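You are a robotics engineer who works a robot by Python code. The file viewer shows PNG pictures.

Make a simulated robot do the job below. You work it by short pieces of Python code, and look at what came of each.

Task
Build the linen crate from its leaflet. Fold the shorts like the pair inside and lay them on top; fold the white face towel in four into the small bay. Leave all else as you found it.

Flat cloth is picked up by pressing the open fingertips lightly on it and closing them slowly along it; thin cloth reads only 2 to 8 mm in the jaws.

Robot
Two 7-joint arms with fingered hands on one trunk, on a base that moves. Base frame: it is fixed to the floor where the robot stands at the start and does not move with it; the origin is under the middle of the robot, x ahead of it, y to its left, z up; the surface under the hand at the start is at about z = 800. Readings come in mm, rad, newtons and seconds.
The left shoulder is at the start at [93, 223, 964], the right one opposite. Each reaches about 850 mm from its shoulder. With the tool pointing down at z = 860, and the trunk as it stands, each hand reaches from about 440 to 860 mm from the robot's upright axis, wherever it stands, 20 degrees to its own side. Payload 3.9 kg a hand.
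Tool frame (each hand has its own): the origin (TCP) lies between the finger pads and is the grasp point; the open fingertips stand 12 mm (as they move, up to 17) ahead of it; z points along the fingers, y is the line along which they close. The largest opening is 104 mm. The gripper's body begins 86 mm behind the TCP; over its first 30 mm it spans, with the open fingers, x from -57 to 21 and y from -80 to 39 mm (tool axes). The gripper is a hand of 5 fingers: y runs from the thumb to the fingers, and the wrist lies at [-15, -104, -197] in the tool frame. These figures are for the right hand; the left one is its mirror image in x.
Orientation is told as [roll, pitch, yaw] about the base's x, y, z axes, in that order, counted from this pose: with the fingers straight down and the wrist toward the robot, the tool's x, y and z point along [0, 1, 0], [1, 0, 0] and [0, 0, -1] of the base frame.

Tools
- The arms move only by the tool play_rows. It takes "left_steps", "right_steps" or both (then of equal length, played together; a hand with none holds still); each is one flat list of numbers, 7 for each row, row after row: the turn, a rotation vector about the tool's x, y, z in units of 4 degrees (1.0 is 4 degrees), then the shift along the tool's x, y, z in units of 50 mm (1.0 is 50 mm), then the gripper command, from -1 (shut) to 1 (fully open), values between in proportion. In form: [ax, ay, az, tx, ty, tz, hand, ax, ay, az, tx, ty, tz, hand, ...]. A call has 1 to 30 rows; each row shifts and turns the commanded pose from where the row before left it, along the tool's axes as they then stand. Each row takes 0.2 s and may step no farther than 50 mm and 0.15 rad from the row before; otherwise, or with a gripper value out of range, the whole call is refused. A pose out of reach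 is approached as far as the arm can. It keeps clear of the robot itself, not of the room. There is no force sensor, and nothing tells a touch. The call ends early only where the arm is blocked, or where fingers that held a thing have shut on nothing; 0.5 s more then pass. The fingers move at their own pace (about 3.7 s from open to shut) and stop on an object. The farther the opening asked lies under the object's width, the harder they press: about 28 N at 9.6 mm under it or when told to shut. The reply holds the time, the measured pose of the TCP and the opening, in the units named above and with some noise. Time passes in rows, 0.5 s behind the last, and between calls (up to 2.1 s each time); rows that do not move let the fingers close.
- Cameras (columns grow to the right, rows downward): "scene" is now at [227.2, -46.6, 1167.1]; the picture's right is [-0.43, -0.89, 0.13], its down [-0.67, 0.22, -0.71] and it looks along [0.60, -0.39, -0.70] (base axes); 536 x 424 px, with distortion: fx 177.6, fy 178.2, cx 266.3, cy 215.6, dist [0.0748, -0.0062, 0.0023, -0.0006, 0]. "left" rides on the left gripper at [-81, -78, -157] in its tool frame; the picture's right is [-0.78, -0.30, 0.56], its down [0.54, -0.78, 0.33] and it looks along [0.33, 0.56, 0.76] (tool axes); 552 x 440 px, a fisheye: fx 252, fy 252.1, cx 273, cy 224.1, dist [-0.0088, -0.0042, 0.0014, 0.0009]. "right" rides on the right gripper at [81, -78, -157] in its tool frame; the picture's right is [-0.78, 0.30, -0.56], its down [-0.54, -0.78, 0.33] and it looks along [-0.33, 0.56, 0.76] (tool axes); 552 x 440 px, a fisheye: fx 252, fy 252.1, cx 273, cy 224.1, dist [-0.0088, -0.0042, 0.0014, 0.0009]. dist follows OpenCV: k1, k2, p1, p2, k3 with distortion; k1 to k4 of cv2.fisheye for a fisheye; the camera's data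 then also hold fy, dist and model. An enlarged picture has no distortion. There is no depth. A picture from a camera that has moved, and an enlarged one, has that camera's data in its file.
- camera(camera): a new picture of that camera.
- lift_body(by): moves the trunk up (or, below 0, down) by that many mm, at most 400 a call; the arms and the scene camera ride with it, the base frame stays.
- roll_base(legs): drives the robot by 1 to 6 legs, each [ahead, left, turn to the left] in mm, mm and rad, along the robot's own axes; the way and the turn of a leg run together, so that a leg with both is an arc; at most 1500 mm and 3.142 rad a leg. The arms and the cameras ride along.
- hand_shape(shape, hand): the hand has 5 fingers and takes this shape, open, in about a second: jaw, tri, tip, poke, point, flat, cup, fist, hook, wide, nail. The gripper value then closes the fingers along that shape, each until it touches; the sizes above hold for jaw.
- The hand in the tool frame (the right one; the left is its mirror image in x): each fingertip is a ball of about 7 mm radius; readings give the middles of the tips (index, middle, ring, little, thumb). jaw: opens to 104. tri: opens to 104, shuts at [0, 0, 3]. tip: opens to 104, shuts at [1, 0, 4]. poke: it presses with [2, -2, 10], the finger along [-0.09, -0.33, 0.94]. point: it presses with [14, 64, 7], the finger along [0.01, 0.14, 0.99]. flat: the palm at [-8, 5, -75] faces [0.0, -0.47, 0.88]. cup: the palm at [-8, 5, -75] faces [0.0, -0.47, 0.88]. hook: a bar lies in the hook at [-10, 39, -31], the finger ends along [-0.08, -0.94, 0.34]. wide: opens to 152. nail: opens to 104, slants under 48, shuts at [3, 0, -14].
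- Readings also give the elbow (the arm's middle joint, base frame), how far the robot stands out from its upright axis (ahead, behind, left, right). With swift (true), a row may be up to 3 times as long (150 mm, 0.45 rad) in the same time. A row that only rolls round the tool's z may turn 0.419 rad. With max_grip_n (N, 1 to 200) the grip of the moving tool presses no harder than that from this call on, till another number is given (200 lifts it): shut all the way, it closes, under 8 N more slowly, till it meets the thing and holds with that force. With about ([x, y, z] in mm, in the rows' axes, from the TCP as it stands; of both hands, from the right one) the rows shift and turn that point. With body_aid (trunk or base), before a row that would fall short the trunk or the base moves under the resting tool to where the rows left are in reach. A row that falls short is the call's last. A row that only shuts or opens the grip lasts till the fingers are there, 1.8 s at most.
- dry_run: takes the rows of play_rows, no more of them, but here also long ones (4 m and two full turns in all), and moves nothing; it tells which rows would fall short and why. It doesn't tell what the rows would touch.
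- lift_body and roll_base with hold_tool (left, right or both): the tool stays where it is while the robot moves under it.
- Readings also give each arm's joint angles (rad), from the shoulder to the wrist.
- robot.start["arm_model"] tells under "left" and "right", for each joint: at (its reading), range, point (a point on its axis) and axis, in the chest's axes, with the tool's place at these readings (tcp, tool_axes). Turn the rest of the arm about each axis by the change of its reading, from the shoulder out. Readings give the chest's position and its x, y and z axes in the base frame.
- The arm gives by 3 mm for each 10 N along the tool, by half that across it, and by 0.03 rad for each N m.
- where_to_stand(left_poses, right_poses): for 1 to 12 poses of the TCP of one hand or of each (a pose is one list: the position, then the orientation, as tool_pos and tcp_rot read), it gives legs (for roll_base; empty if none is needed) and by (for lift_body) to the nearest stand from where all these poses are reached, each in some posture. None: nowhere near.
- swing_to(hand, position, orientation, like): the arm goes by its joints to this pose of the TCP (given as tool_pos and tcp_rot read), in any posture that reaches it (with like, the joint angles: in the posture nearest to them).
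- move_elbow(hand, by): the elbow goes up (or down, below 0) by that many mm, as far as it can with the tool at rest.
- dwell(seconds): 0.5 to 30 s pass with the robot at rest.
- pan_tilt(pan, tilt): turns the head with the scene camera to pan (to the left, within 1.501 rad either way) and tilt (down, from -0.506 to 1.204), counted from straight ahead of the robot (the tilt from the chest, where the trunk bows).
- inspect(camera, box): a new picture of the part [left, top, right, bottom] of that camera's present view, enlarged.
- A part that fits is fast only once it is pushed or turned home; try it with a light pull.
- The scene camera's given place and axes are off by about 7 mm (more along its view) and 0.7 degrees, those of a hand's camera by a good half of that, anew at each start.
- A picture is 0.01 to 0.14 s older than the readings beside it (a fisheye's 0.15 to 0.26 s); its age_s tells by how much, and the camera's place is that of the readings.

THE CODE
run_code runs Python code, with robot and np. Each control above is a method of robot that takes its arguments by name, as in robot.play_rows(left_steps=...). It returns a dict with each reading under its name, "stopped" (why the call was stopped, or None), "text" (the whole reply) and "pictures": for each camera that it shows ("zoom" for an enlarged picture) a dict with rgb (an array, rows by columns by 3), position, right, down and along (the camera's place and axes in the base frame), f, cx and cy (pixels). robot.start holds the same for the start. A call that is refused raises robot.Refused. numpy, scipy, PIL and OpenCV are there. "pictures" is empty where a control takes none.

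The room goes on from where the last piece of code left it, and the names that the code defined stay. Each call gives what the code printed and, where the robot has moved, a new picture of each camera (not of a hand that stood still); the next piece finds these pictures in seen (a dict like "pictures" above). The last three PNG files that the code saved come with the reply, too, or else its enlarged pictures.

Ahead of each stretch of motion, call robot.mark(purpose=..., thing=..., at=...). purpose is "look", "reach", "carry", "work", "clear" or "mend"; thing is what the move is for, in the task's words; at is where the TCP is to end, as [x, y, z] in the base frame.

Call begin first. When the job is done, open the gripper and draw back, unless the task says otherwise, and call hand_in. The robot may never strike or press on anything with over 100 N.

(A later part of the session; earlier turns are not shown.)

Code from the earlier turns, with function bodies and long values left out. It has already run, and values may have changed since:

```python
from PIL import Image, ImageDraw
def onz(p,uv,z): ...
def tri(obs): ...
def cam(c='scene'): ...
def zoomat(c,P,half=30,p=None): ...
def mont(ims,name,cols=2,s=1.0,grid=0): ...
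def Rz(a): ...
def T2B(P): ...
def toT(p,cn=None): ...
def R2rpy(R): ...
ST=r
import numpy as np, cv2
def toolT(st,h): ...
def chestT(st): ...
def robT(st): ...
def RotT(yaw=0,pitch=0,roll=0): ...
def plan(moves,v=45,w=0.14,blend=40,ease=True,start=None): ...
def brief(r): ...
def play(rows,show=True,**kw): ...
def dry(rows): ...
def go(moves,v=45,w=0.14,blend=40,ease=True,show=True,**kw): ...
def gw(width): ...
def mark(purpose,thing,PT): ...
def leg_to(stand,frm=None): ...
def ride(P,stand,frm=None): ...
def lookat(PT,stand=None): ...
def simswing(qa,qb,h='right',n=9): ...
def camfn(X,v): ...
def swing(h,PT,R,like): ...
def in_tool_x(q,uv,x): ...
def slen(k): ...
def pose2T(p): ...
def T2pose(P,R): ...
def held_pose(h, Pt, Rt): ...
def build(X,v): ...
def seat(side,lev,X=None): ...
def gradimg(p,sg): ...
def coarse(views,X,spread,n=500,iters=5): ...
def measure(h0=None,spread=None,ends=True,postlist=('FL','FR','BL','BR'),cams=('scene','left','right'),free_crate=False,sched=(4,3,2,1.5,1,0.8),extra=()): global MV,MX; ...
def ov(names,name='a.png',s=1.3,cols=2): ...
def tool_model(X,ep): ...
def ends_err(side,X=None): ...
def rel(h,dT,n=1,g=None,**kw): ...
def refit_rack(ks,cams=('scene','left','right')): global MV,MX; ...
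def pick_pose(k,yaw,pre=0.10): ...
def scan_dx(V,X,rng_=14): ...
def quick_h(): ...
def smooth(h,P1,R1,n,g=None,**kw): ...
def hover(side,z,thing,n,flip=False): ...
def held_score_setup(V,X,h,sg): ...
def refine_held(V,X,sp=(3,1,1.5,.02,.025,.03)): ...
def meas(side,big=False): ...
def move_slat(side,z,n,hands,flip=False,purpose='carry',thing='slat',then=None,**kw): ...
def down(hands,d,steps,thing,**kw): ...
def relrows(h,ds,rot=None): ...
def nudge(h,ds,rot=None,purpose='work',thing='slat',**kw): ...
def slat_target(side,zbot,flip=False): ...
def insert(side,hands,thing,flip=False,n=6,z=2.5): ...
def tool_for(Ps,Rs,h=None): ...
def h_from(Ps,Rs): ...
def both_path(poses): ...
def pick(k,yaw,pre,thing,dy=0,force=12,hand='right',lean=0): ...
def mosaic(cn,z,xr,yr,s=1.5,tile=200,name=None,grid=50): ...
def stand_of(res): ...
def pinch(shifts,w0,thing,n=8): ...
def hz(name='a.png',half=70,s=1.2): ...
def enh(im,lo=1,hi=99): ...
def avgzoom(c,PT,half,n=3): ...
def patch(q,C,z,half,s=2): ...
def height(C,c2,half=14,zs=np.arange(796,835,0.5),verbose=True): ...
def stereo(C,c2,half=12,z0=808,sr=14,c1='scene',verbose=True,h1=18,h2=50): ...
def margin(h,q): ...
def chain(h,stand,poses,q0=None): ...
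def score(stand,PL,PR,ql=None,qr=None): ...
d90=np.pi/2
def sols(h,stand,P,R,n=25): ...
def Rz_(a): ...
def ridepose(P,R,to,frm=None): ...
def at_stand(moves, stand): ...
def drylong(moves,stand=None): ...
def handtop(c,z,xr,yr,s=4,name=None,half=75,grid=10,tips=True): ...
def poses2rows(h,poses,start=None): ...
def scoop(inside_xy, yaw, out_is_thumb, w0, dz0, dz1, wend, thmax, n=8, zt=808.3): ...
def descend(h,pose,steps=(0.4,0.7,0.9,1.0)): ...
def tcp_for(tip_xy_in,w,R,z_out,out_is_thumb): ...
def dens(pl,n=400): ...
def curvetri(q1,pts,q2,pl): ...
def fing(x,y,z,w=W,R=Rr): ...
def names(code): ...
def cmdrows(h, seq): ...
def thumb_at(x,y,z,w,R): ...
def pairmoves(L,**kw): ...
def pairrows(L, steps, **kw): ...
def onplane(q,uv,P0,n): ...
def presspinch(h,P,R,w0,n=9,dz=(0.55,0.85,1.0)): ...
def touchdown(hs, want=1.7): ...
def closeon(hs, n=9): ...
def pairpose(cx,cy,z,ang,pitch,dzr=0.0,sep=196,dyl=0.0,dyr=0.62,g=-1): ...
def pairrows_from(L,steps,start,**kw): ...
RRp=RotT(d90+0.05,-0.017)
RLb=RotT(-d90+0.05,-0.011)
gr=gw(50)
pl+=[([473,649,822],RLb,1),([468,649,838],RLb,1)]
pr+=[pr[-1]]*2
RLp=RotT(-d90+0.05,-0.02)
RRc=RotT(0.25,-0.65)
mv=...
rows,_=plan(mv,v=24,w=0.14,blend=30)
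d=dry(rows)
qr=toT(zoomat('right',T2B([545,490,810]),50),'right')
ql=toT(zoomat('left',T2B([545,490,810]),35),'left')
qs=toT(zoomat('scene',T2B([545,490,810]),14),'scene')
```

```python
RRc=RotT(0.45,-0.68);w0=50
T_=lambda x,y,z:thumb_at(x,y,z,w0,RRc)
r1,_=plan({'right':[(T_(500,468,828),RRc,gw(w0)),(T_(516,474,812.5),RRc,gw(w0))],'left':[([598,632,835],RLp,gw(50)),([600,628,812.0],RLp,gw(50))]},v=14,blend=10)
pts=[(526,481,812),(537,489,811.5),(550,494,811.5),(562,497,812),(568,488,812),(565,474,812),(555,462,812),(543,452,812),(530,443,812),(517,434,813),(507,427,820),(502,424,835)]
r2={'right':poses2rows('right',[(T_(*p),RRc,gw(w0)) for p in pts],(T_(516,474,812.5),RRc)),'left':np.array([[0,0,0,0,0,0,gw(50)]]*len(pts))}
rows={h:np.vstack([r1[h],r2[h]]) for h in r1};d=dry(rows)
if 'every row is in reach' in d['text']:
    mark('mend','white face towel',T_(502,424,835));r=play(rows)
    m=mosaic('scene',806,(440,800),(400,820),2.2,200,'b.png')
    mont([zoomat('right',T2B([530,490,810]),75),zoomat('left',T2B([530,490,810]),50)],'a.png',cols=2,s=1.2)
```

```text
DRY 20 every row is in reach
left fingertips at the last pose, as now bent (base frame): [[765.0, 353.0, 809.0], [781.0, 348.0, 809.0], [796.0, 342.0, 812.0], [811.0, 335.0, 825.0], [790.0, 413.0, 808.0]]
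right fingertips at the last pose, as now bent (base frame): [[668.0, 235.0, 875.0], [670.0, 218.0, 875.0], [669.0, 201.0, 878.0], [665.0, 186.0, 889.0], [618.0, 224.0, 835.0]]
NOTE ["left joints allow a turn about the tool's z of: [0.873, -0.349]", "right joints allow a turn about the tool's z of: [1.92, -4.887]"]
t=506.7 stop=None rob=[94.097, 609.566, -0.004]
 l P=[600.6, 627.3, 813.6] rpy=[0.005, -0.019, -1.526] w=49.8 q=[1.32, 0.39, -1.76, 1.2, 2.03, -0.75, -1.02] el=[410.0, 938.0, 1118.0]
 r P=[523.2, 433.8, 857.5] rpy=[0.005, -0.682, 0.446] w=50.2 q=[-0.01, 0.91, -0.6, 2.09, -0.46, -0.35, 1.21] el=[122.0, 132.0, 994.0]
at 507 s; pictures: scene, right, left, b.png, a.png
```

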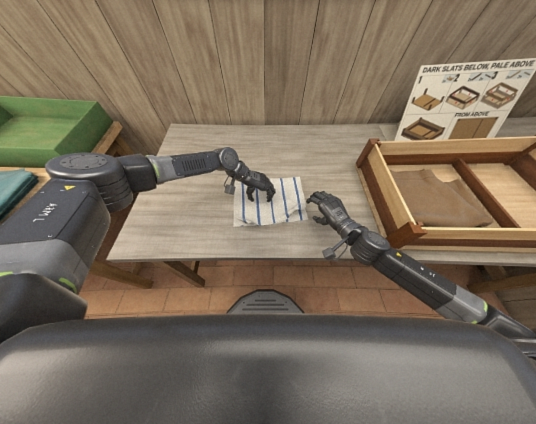

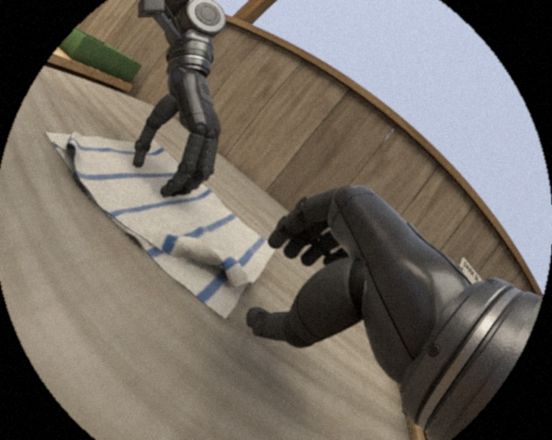

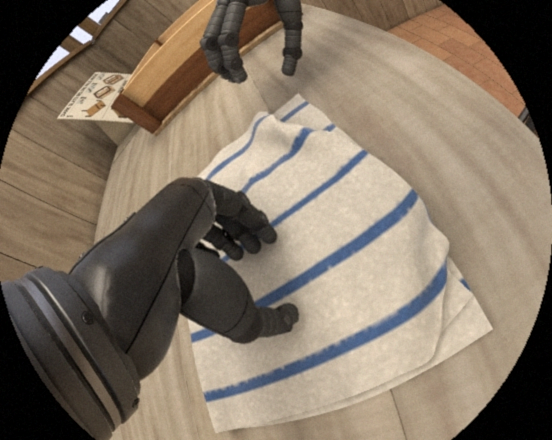

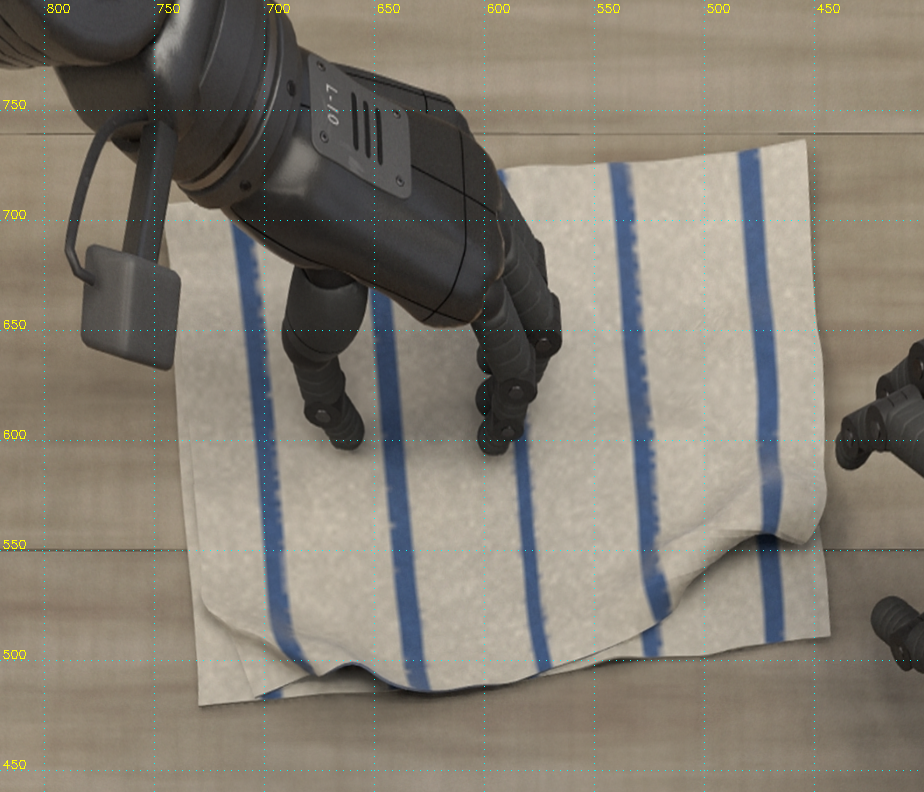

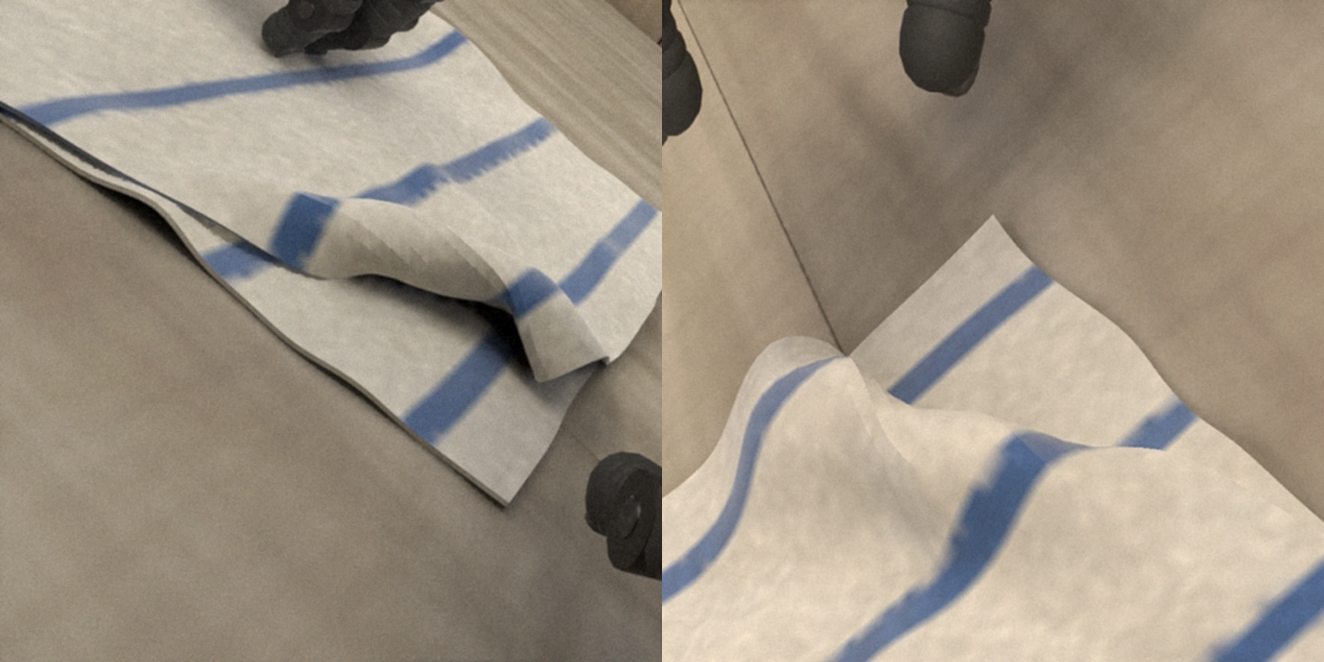

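```python
print(robT(ST)); 
for h in('left','right'):
    P,R=toolT(ST,h);print(h,P.round(1),np.round(R2rpy(R),3),ST[h+'_joint angles'])
mosaic('scene',804,(420,800),(380,800),2.2,140,'m.png')
Image.fromarray(cam('scene')['rgb']).resize((1072,848)).save('s.png')
Image.fromarray(cam('right')['rgb']).resize((1104,880)).save('r.png')
```

```text
[ 94.1  609.57  -0.  ]
left [600.6 627.3 813.6] [ 0.01 -0.02 -1.53] [1.325, 0.391, -1.763, 1.201, 2.03, -0.747, -1.016]
right [523.2 433.8 857.5] [ 0.01 -0.68  0.45] [-0.014, 0.913, -0.602, 2.091, -0.459, -0.346, 1.21]
at 507 s; pictures: m.png, s.png, r.png
```

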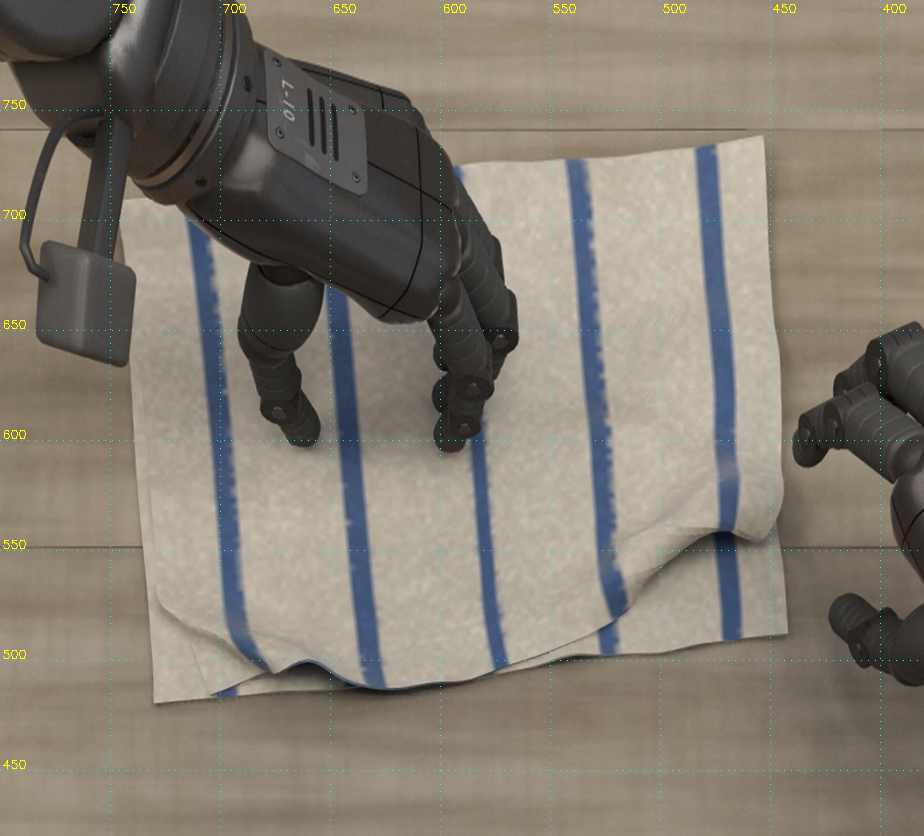

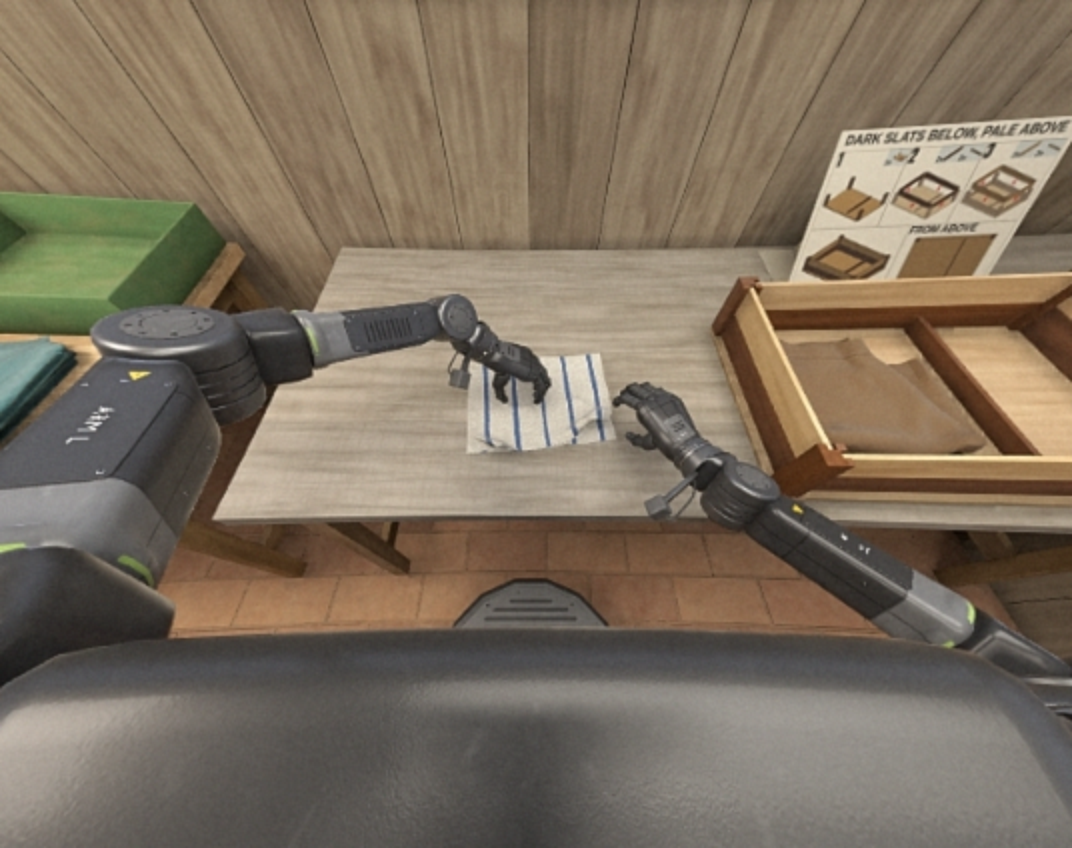

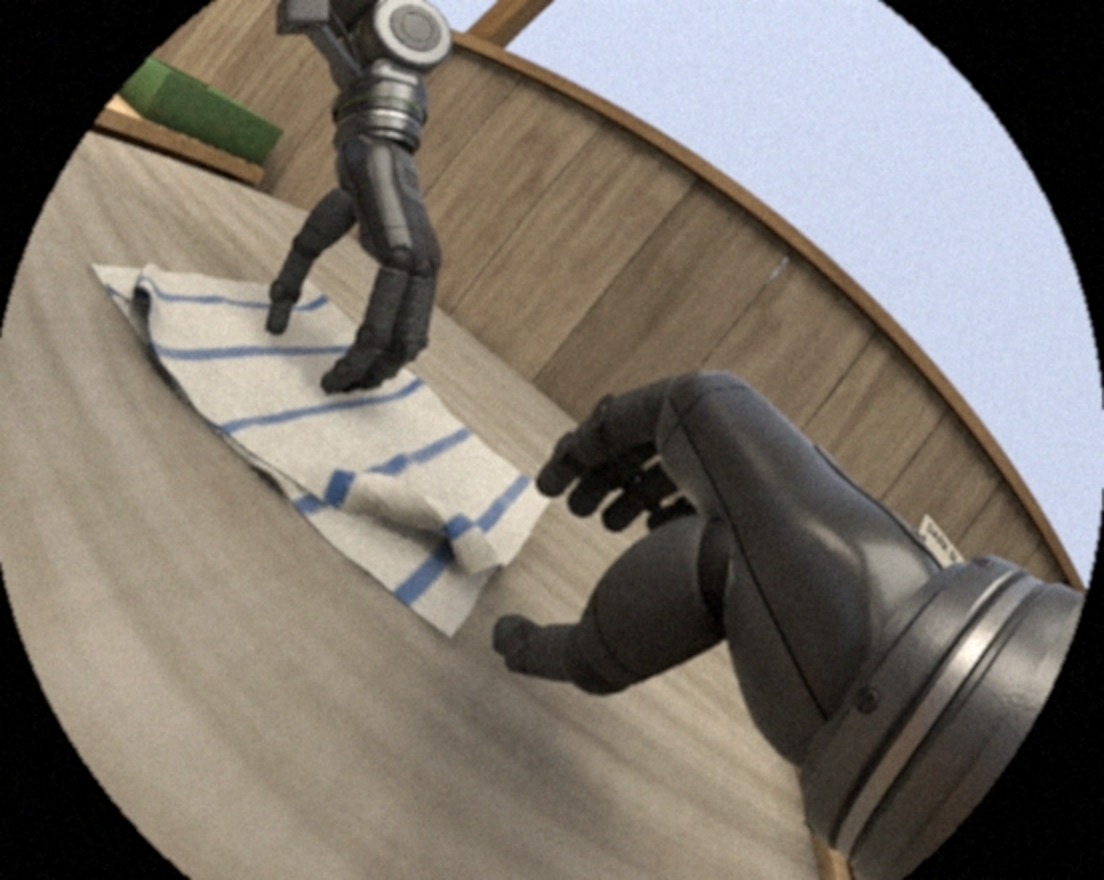

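```python
a=zoomat('right',T2B([545,475,812]),55);b=zoomat('scene',T2B([540,485,810]),28);c=zoomat('left',T2B([545,475,812]),60)
Image.fromarray(a['rgb']).save('a.png');Image.fromarray(b['rgb']).save('b.png');Image.fromarray(c['rgb']).save('c.png')
print(a['rgb'].shape,b['rgb'].shape,c['rgb'].shape)
ZA,ZB,ZC=toT(a,'right'),toT(b,'scene'),toT(c,'left')
```

```text
(552, 552, 3) (421, 536, 3) (552, 552, 3)
at 507 s; pictures: a.png, b.png, c.png
```

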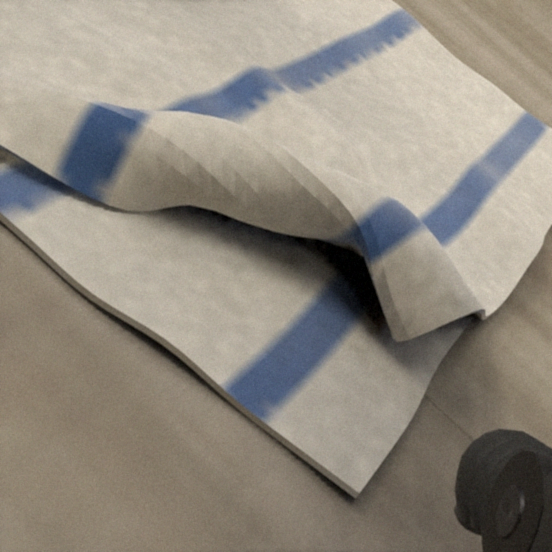

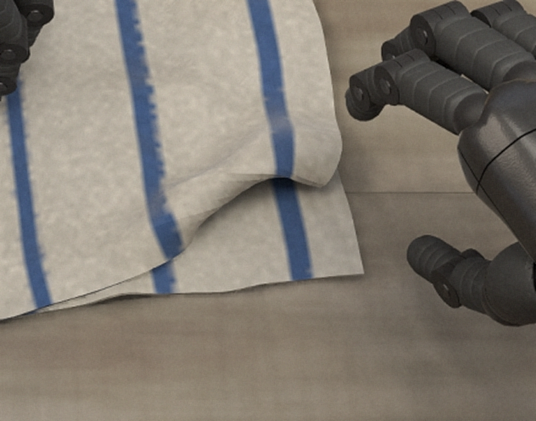

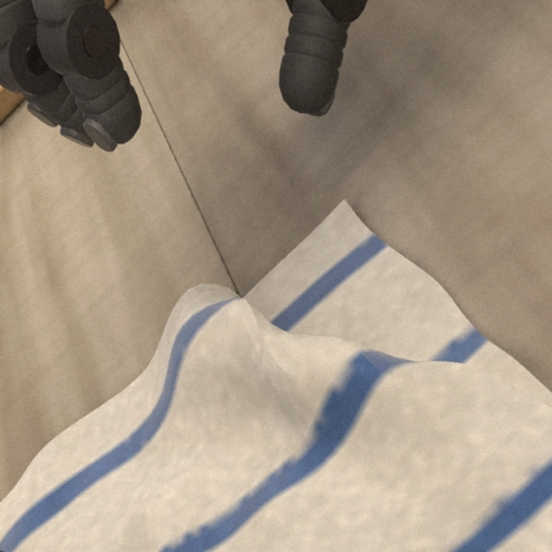

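```python
print('stripe5 end',tri([(ZA,[362,251]),(ZB,[284,179])]))
print('tip',tri([(ZA,[395,340]),(ZB,[322,186])]))
print('stripe4 end',tri([(ZA,[85,193]),(ZB,[172,258])]))
print('bottom corner',tri([(ZA,[357,495]),(ZB,[363,273]),(ZC,[345,200])]))
print('bottom s5',tri([(ZA,[247,404]),(ZB,[301,280]),(ZC,[380,240])]))
print('ridge s4',tri([(ZA,[118,112]),(ZB,[163,225]),(ZC,[380,360])]))
print(ST['right_fingertips'],ST['left_fingertips'])
```

```text
stripe5 end (array([547.  , 472.43, 822.74]), [1.9592644388924179, 1.9592644388925713])
tip (array([550.8 , 455.05, 810.94]), [1.2434535788286394, 1.2434535788286925])
stripe4 end (array([520.52, 517.73, 806.21]), [2.7660467173705205, 2.766046717370348])
bottom corner (array([511.7 , 441.28, 805.86]), [2.4316719129113347, 1.5255271017159897, 1.2619642328121363])
bottom s5 (array([509.65, 466.46, 805.01]), [2.7923553731245625, 1.7177626124183591, 1.1782296478974756])
ridge s4 (array([525.8 , 523.76, 820.02]), [2.9539104099955455, 0.6688605740812648, 2.340825369646223])
[[6.1, 32.1, 4.7], [-11.4, 32.0, 3.8], [-27.9, 32.2, 0.2], [-41.9, 35.8, -12.0], [-0.3, -33.2, 3.3]] [[-5.6, 32.3, 3.7], [11.1, 32.2, 4.5], [27.0, 33.4, 0.8], [42.9, 34.7, -12.5], [-0.2, -33.4, 3.2]]
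at 507 s; pictures: none, as the robot has not moved
```

```python
Rr=RotT(0.2,-0.72);w=44
mv={'right':[(thumb_at(522,468,822,w,Rr),Rr,gw(w)),(thumb_at(536,473,812,w,Rr),Rr,gw(w)),(thumb_at(558,477,812,w,Rr),Rr,gw(w))]}
rows,trk=plan(mv,v=22,blend=8);d=dry(rows);print('every row is in reach' in d['text'],len(rows['right']))
mark('mend','corner of the white face towel',mv['right'][-1][0])
r=play(rows)
a=zoomat('right',T2B([555,475,815]),55);b=zoomat('scene',T2B([540,485,810]),28);c=zoomat('left',T2B([550,475,815]),60)
Image.fromarray(a['rgb']).save('a.png');Image.fromarray(b['rgb']).save('b.png');Image.fromarray(c['rgb']).save('c.png')
```

```text
DRY 6 every row is in reach
right fingertips at the last pose, as now bent (base frame): [[737.0, 254.0, 852.0], [734.0, 237.0, 852.0], [729.0, 220.0, 855.0], [721.0, 207.0, 866.0], [687.0, 255.0, 810.0]]
True 6
NOTE ["right joints allow a turn about the tool's z of: [1.047, -5.411]"]
t=508.6 stop=None rob=[94.097, 609.566, -0.004]
 l P=[600.8, 627.7, 813.5] rpy=[0.005, -0.019, -1.526] w=49.6 q=[1.32, 0.39, -1.76, 1.2, 2.03, -0.75, -1.02] el=[410.0, 937.0, 1119.0]
 r P=[578.3, 481.9, 833.1] rpy=[-0.002, -0.716, 0.206] w=44.7 q=[0.08, 0.53, -0.66, 1.92, -0.65, -0.59, 1.15] el=[146.0, 229.0, 917.0]
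at 509 s; pictures: scene, right, a.png, b.png, c.png
```

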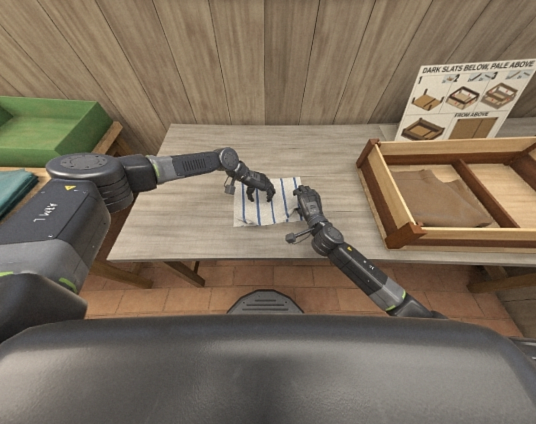

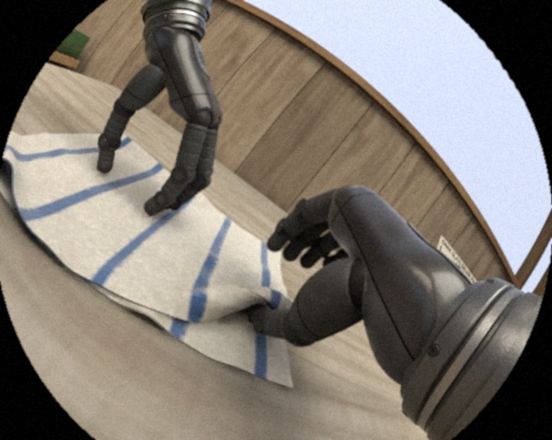

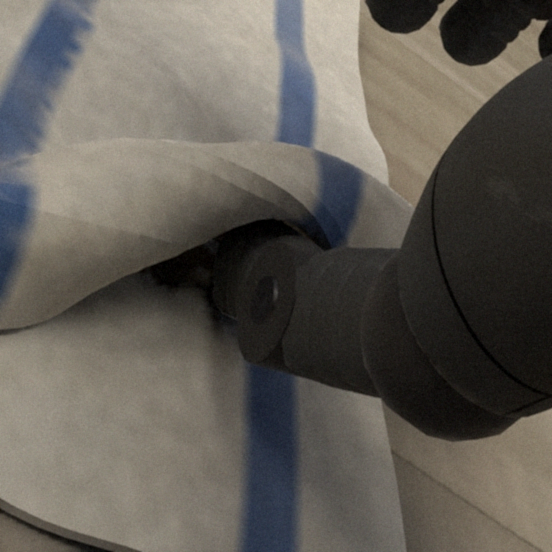

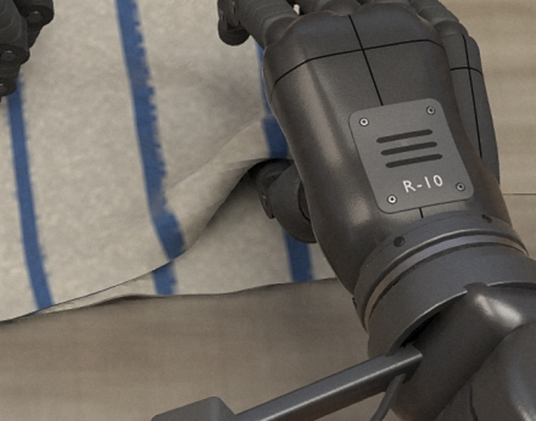

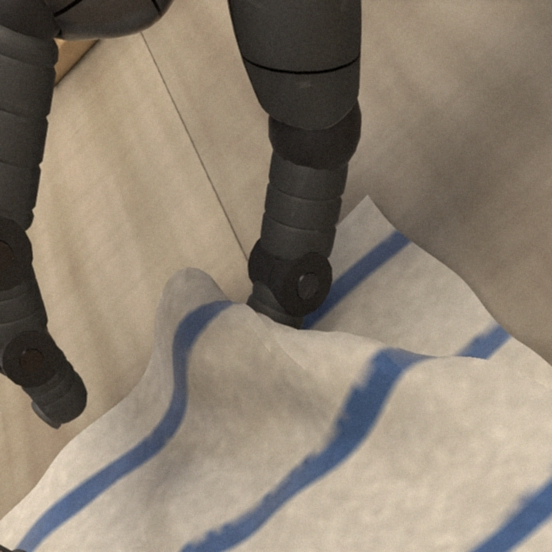

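```python
rows={'right':np.array([[0,0,0,0,-2.0/50,0,-1]]*8+[[0,0,0,0,0,0,-1]])}
r=play(rows);print(ST['right_fingertips'])
a=zoomat('right',T2B([555,475,815]),55);b=zoomat('scene',T2B([540,485,810]),28);c=zoomat('left',T2B([550,475,815]),60)
Image.fromarray(a['rgb']).save('a.png');Image.fromarray(c['rgb']).save('c.png')
```

```text
NOTE ["right joints allow a turn about the tool's z of: [1.047, -2.094]"]
t=510.8 stop=None rob=[94.097, 609.566, -0.004]
 l P=[600.8, 627.6, 813.5] rpy=[0.005, -0.021, -1.526] w=50.0 q=[1.32, 0.39, -1.76, 1.2, 2.03, -0.75, -1.02] el=[410.0, 937.0, 1119.0]
 r P=[566.3, 479.5, 822.9] rpy=[-0.002, -0.716, 0.206] w=0.0 q=[0.03, 0.52, -0.64, 1.92, -0.71, -0.56, 1.17] el=[131.0, 231.0, 915.0]
[[5.6, 4.3, 4.8], [-12.3, 2.7, 5.0], [-27.6, 0.0, 1.2], [-43.4, 1.8, -12.5], [0.5, -11.8, 3.9]]
at 512 s; pictures: scene, right, a.png, c.png
```

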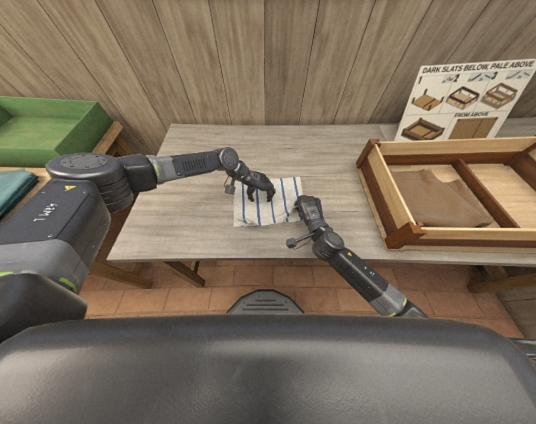

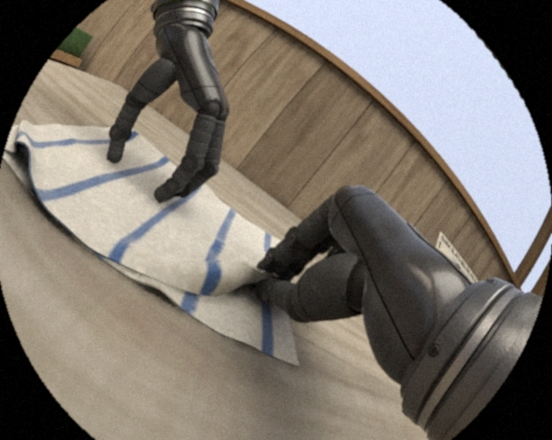

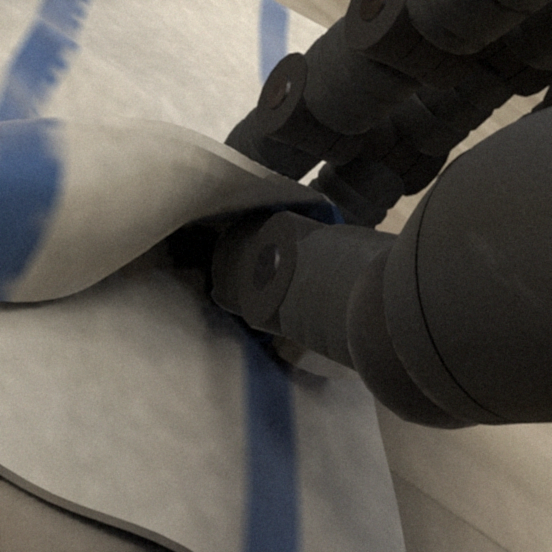

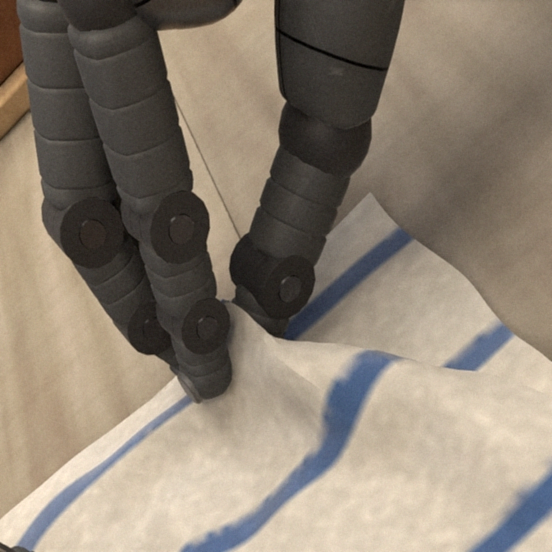

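```python
mv={'right':[([552,477.5,832],Rr,-1),([526,473,828],Rr,-1)]}
mark('mend','corner of the white face towel',mv['right'][-1][0])
r=go(mv,v=12,blend=8);print(ST['right_fingertips'])
a=zoomat('right',T2B([525,475,815]),65);b=zoomat('scene',T2B([530,520,810]),36);c=zoomat('left',T2B([530,475,815]),60)
Image.fromarray(a['rgb']).save('a.png');Image.fromarray(b['rgb']).save('b.png');Image.fromarray(c['rgb']).save('c.png')
```

```text
NOTE ["right joints allow a turn about the tool's z of: [1.047, -1.92]"]
t=513.3 stop=None rob=[94.097, 609.566, -0.004]
 l P=[600.8, 627.4, 814.0] rpy=[0.005, -0.021, -1.526] w=49.8 q=[1.32, 0.39, -1.76, 1.2, 2.03, -0.75, -1.02] el=[410.0, 937.0, 1118.0]
 r P=[526.3, 472.8, 827.9] rpy=[-0.004, -0.724, 0.198] w=0.0 q=[-0.1, 0.56, -0.6, 2.03, -0.8, -0.58, 1.21] el=[94.0, 221.0, 920.0]
[[5.6, 4.3, 4.8], [-8.4, 2.6, 5.9], [-27.6, 0.0, 1.2], [-43.9, 0.5, -13.7], [-0.1, -10.7, 4.9]]
at 513 s; pictures: scene, right, a.png, b.png, c.png
```

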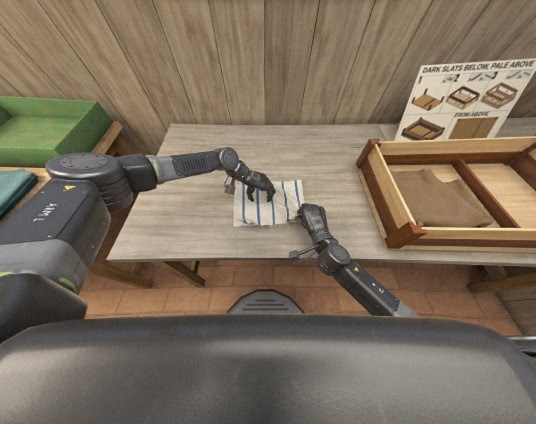

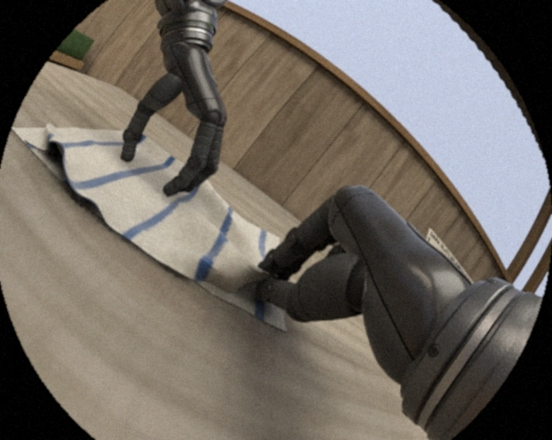

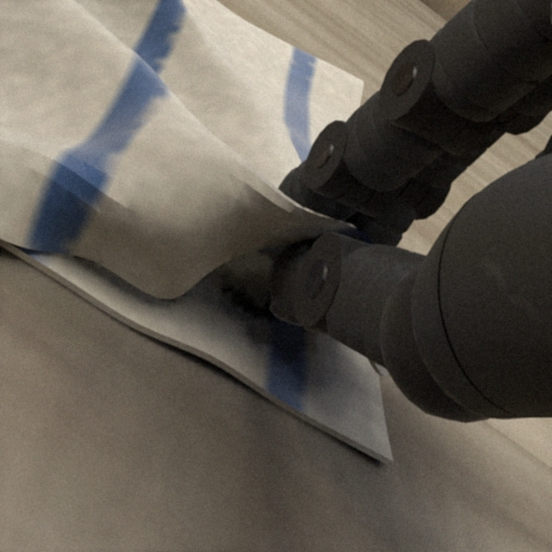

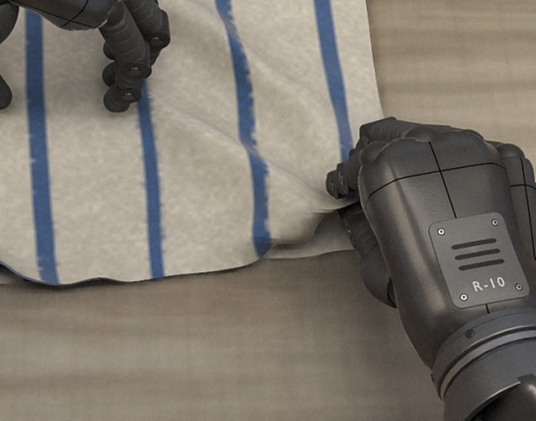

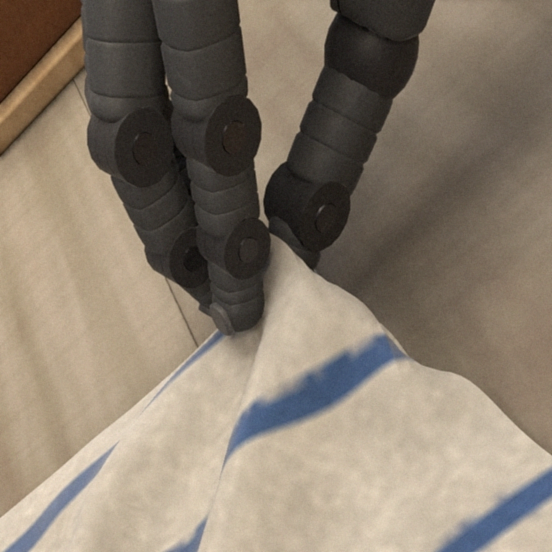

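```python
P0,_=toolT(ST,'right')
th=np.array([521.5,471,812.3])
poses=[(np.array([526.5,472.5,823.5]),Rr,-1)]
for w in(5,11,17,23,28): poses.append((thumb_at(*th,max(w,5),Rr),Rr,gw(28)))
for d in([-6,-7,0],[-15,-18,0],[-26,-30,2],[-40,-42,14],[-50,-50,35]): poses.append((thumb_at(*(th+d),28,Rr),Rr,gw(28)))
mark('clear','corner of the white face towel',poses[-1][0])
r=play({'right':poses2rows('right',poses)})
a=zoomat('right',T2B([530,485,810]),65)
Image.fromarray(a['rgb']).save('a.png');mosaic('scene',804,(420,800),(380,800),2.2,140,'m.png');
```

```text
NOTE ["right joints allow a turn about the tool's z of: [1.222, -1.047]"]
t=516.0 stop=None rob=[94.097, 609.566, -0.004]
 l P=[600.6, 627.3, 813.8] rpy=[0.007, -0.019, -1.526] w=50.0 q=[1.32, 0.39, -1.76, 1.2, 2.03, -0.75, -1.02] el=[410.0, 938.0, 1119.0]
 r P=[485.8, 423.5, 863.4] rpy=[0.003, -0.723, 0.198] w=28.3 q=[-0.27, 0.76, -0.48, 2.23, -0.75, -0.59, 1.28] el=[59.0, 167.0, 965.0]
at 516 s; pictures: scene, right, a.png, m.png
```

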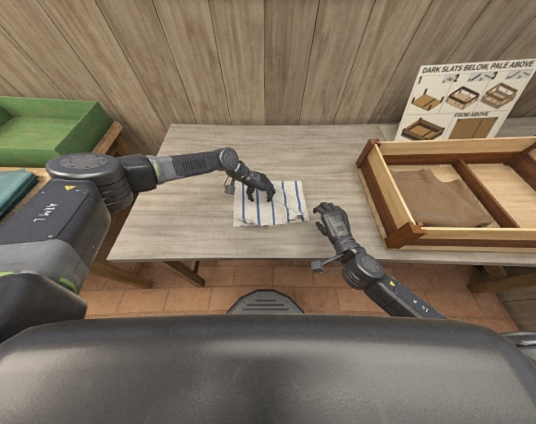

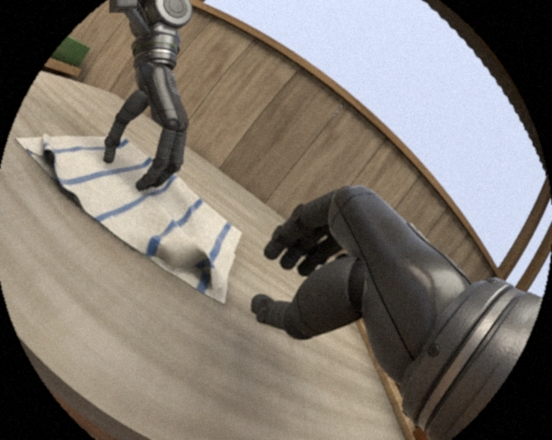

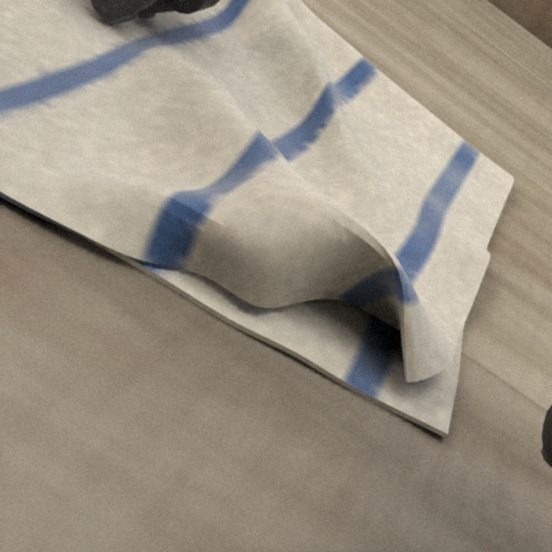

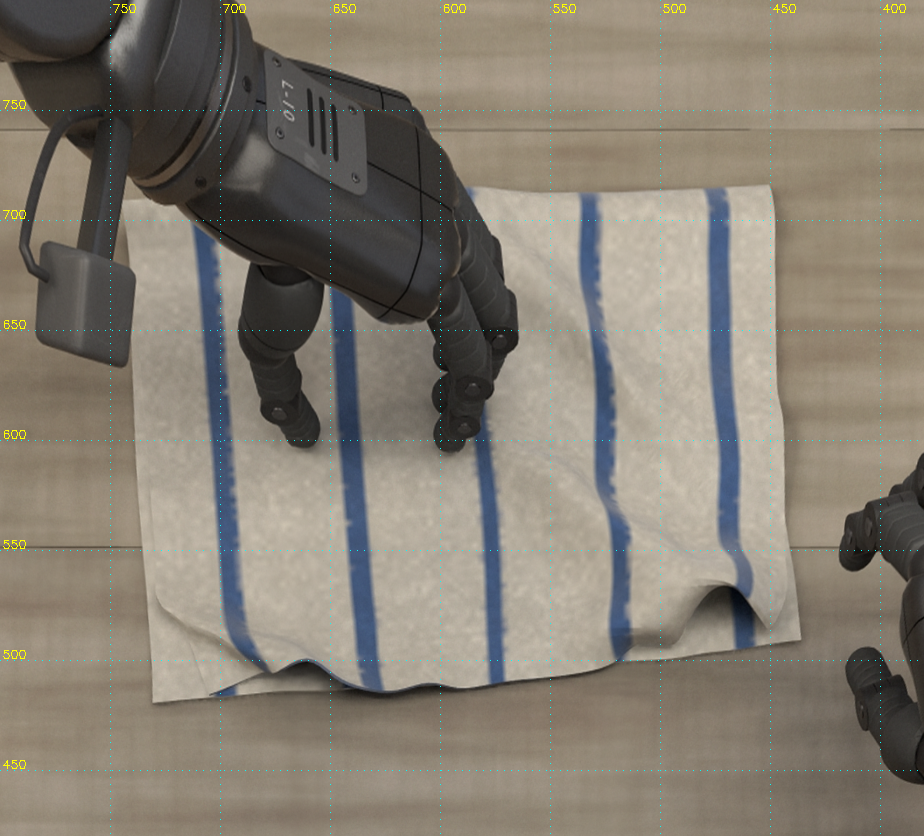

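```python
print(ST['trunk travel left (down, up)'],ST['stands out'],chestT(ST)[0])
ang=0.06
def LP(x,y,z,p=-0.02,a=ang): return (np.array([x,y,z],float),RotT(-d90+a,p))
def RP(x,y,z,p=-0.02,a=ang): return (np.array([x,y,z],float),RotT(d90+a,p))
print(d90)
for sx in(130,160,190):
  for sy in(560,600,640):
    st=(sx,sy,0)
    PL=[LP(686,596,812),LP(686,596,950,-0.2),LP(686,596,1090,-0.5,0)];PR=[RP(514,585,812),RP(514,585,950,0.15),RP(514,596,1090,0.45,0)]
    bad,m,e,a,b=score(st,PL,PR);print(st,round(bad,1),round(m,2),'L',[round(o[4],2) for o in a],'R',[round(o[4],2) for o in b],b[0][0].round(2),b[0][3].round(0),b[-1][0].round(2))
print()
for sx in(130,160,190):
  for sy in(-240,-280,-320):
    st=(sx,sy,0)
    PL=[LP(686,-370,1090,-0.5,0),LP(686,-365,915,-0.5,0),LP(686,-280,830,-0.55,0)];PR=[RP(514,-370,1090,0.45,0),RP(514,-365,915,0.45,0),RP(514,-280,830,0.5,0)]
    bad,m,e,a,b=score(st,PL,PR);print(st,round(bad,1),round(m,2),'L',[round(o[4],2) for o in a],a[-1][3].round(0),'R',[round(o[4],2) for o in b],b[-1][0].round(2),b[-1][3].round(0))
```

```text
[-318.0, 73.0] [570.0, 360.0, 400.0, 520.0] [  72.09  606.24 1204.5 ]
1.5707963267948966
(130, 560, 0) 0.0 0.53 L [0.66, 0.78, 0.62] R [0.87, 0.73, 0.53] [ 1.09  0.47 -1.52  1.65  1.46 -0.84 -0.59] [ 412.  206. 1060.] [ 1.82  0.19 -1.51  1.59  1.83 -1.48 -0.15]
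(130, 600, 0) 0.0 0.53 L [0.57, 0.7, 0.68] R [0.82, 0.66, 0.53] [ 1.09  0.58 -1.53  1.7   1.52 -0.82 -0.66] [ 399.  214. 1069.] [ 1.82  0.31 -1.51  1.68  1.84 -1.48 -0.18]
(130, 640, 0) 0.0 0.46 L [0.46, 0.61, 0.62] R [0.79, 0.62, 0.52] [ 1.1   0.68 -1.55  1.73  1.6  -0.81 -0.76] [ 384.  225. 1080.] [ 1.82  0.43 -1.51  1.76  1.85 -1.49 -0.22]
(160, 560, 0) 0.0 0.55 L [0.76, 0.83, 0.67] R [0.75, 0.61, 0.55] [ 1.05  0.5  -1.52  1.76  1.36 -0.84 -0.48] [ 433.  196. 1052.] [ 1.83  0.21 -1.5   1.7   1.83 -1.46 -0.06]
(160, 600, 0) 0.0 0.54 L [0.67, 0.78, 0.72] R [0.71, 0.55, 0.54] [ 1.06  0.62 -1.54  1.81  1.42 -0.81 -0.56] [ 419.  204. 1065.] [ 1.83  0.33 -1.5   1.79  1.84 -1.46 -0.09]
(160, 640, 0) 0.0 0.5 L [0.57, 0.69, 0.69] R [0.67, 0.5, 0.54] [ 1.07  0.73 -1.55  1.84  1.51 -0.79 -0.66] [ 403.  214. 1078.] [ 1.83  0.45 -1.51  1.87  1.86 -1.47 -0.13]
(190, 560, 0) 0.0 0.51 L [0.84, 0.88, 0.72] R [0.65, 0.51, 0.57] [ 1.    0.53 -1.51  1.86  1.25 -0.85 -0.38] [ 452.  188. 1043.] [ 1.85  0.22 -1.5   1.8   1.84 -1.44  0.04]
(190, 600, 0) 0.0 0.44 L [0.75, 0.85, 0.77] R [0.6, 0.44, 0.56] [ 1.02  0.65 -1.53  1.91  1.32 -0.82 -0.46] [ 438.  195. 1057.] [ 1.85  0.34 -1.5   1.9   1.85 -1.45  0.01]
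(190, 640, 0) 0.0 0.39 L [0.65, 0.76, 0.75] R [0.57, 0.39, 0.54] [ 1.03  0.76 -1.54  1.95  1.4  -0.79 -0.57] [ 421.  205. 1072.] [ 1.85  0.47 -1.49  1.98  1.87 -1.46 -0.04]

(130, -240, 0) 0.0 0.39 L [0.47, 0.39, 0.43] [ 416.  -18. 1018.] R [0.45, 0.61, 0.69] [ 1.23  0.37 -1.6   1.68  1.26 -1.31 -0.24] [ 440. -564. 1095.]
(130, -280, 0) 0.0 0.47 L [0.56, 0.48, 0.51] [ 411.  -34. 1013.] R [0.47, 0.65, 0.66] [ 1.24  0.26 -1.61  1.59  1.26 -1.32 -0.21] [ 450. -567. 1094.]
(130, -320, 0) 0.0 0.49 L [0.65, 0.56, 0.56] [ 408.  -53. 1012.] R [0.49, 0.68, 0.54] [ 1.24  0.14 -1.61  1.49  1.26 -1.32 -0.19] [ 455. -568. 1093.]
(160, -240, 0) 0.0 0.46 L [0.55, 0.48, 0.54] [419.  14. 986.] R [0.46, 0.49, 0.69] [ 1.22  0.4  -1.62  1.79  1.22 -1.32 -0.15] [ 467. -571. 1093.]
(160, -280, 0) 0.0 0.48 L [0.64, 0.56, 0.6] [413.  -4. 984.] R [0.48, 0.54, 0.68] [ 1.24  0.28 -1.63  1.71  1.23 -1.32 -0.11] [ 478. -573. 1092.]
(160, -320, 0) 0.0 0.5 L [0.73, 0.64, 0.66] [408. -24. 984.] R [0.5, 0.6, 0.56] [ 1.24  0.16 -1.63  1.61  1.23 -1.32 -0.09] [ 484. -574. 1091.]
(190, -240, 0) 0.0 0.38 L [0.62, 0.55, 0.61] [427.  38. 968.] R [0.42, 0.38, 0.62] [ 1.21  0.41 -1.64  1.89  1.18 -1.33 -0.06] [ 494. -576. 1090.]
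(190, -280, 0) 0.0 0.43 L [0.71, 0.63, 0.68] [419.  19. 967.] R [0.46, 0.43, 0.68] [ 1.23  0.29 -1.66  1.81  1.19 -1.33 -0.02] [ 506. -577. 1090.]
(190, -320, 0) 0.0 0.5 L [0.8, 0.71, 0.73] [412.  -1. 968.] R [0.51, 0.5, 0.57] [ 1.23  0.17 -1.66  1.71  1.2  -1.33  0.01] [ 513. -578. 1089.]
at 516 s; pictures: none, as the robot has not moved
```

```python
ang=0.064
WO=72
PLp,RLp=LP(684,595.6,812,-0.017,ang);PRp,RRp=RP(514,585,812,-0.017,ang)
bad,m,e,a,b=score(tuple(robT(ST)),[(PLp,RLp),LP(684,596,1090,-0.5,0)],[(PRp,RRp),RP(514,596,1090,0.45,0)]);print(bad,[round(o[4],2) for o in a+b])
mv={'left':[([603,626,840],RLp,gw(50)),([660,603,848],RLp,gw(WO)),(PLp+[0,0,18],RLp,gw(WO))],
    'right':[([488,480,880],RotT(0.7,-0.45),gw(WO)),([505,560,868],RotT(1.4,-0.1),gw(WO)),(PRp+[0,0,18],RRp,gw(WO))]}
rows,trk=plan(mv,v=35,blend=25);d=dry(rows);ok='every row is in reach' in d['text'];print(ok,len(rows['right']))
if ok and bad<1:
    mark('reach','white face towel',PRp+[0,0,18]);r=play(rows)
    handtop('right',804,(460,580),(510,660),5,'a.png',half=90);handtop('left',804,(630,750),(520,670),5,'c.png',half=90)
    Image.fromarray(zoomat('scene',T2B([600,590,810]),75)['rgb']).save('b.png')
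```

```text
9.382669721796526e-13 [0.32, 0.59, 0.94, 0.51]
DRY 14 every row is in reach
left fingertips at the last pose, as now bent (base frame): [[833.0, 294.0, 825.0], [849.0, 289.0, 825.0], [864.0, 284.0, 828.0], [879.0, 278.0, 841.0], [857.0, 355.0, 824.0]]
right fingertips at the last pose, as now bent (base frame): [[684.0, 393.0, 826.0], [701.0, 388.0, 826.0], [716.0, 385.0, 830.0], [731.0, 382.0, 842.0], [678.0, 350.0, 826.0]]
True 14
NOTE ["left joints allow a turn about the tool's z of: [0.0, -0.524]", "right joints allow a turn about the tool's z of: [3.316, -2.443]"]
t=520.1 stop=None rob=[94.097, 609.566, -0.004]
 l P=[683.4, 596.8, 827.8] rpy=[-0.005, -0.018, -1.506] w=73.5 q=[1.3, 0.05, -1.62, 0.53, 2.14, -1.01, -1.29] el=[426.0, 828.0, 1110.0]
 r P=[513.9, 585.5, 829.6] rpy=[0.005, -0.021, 1.632] w=72.7 q=[1.26, 0.56, -1.67, 1.6, 1.74, -0.78, -0.78] el=[385.0, 228.0, 1108.0]
at 520 s; pictures: scene, right, left, a.png, c.png, b.png
```

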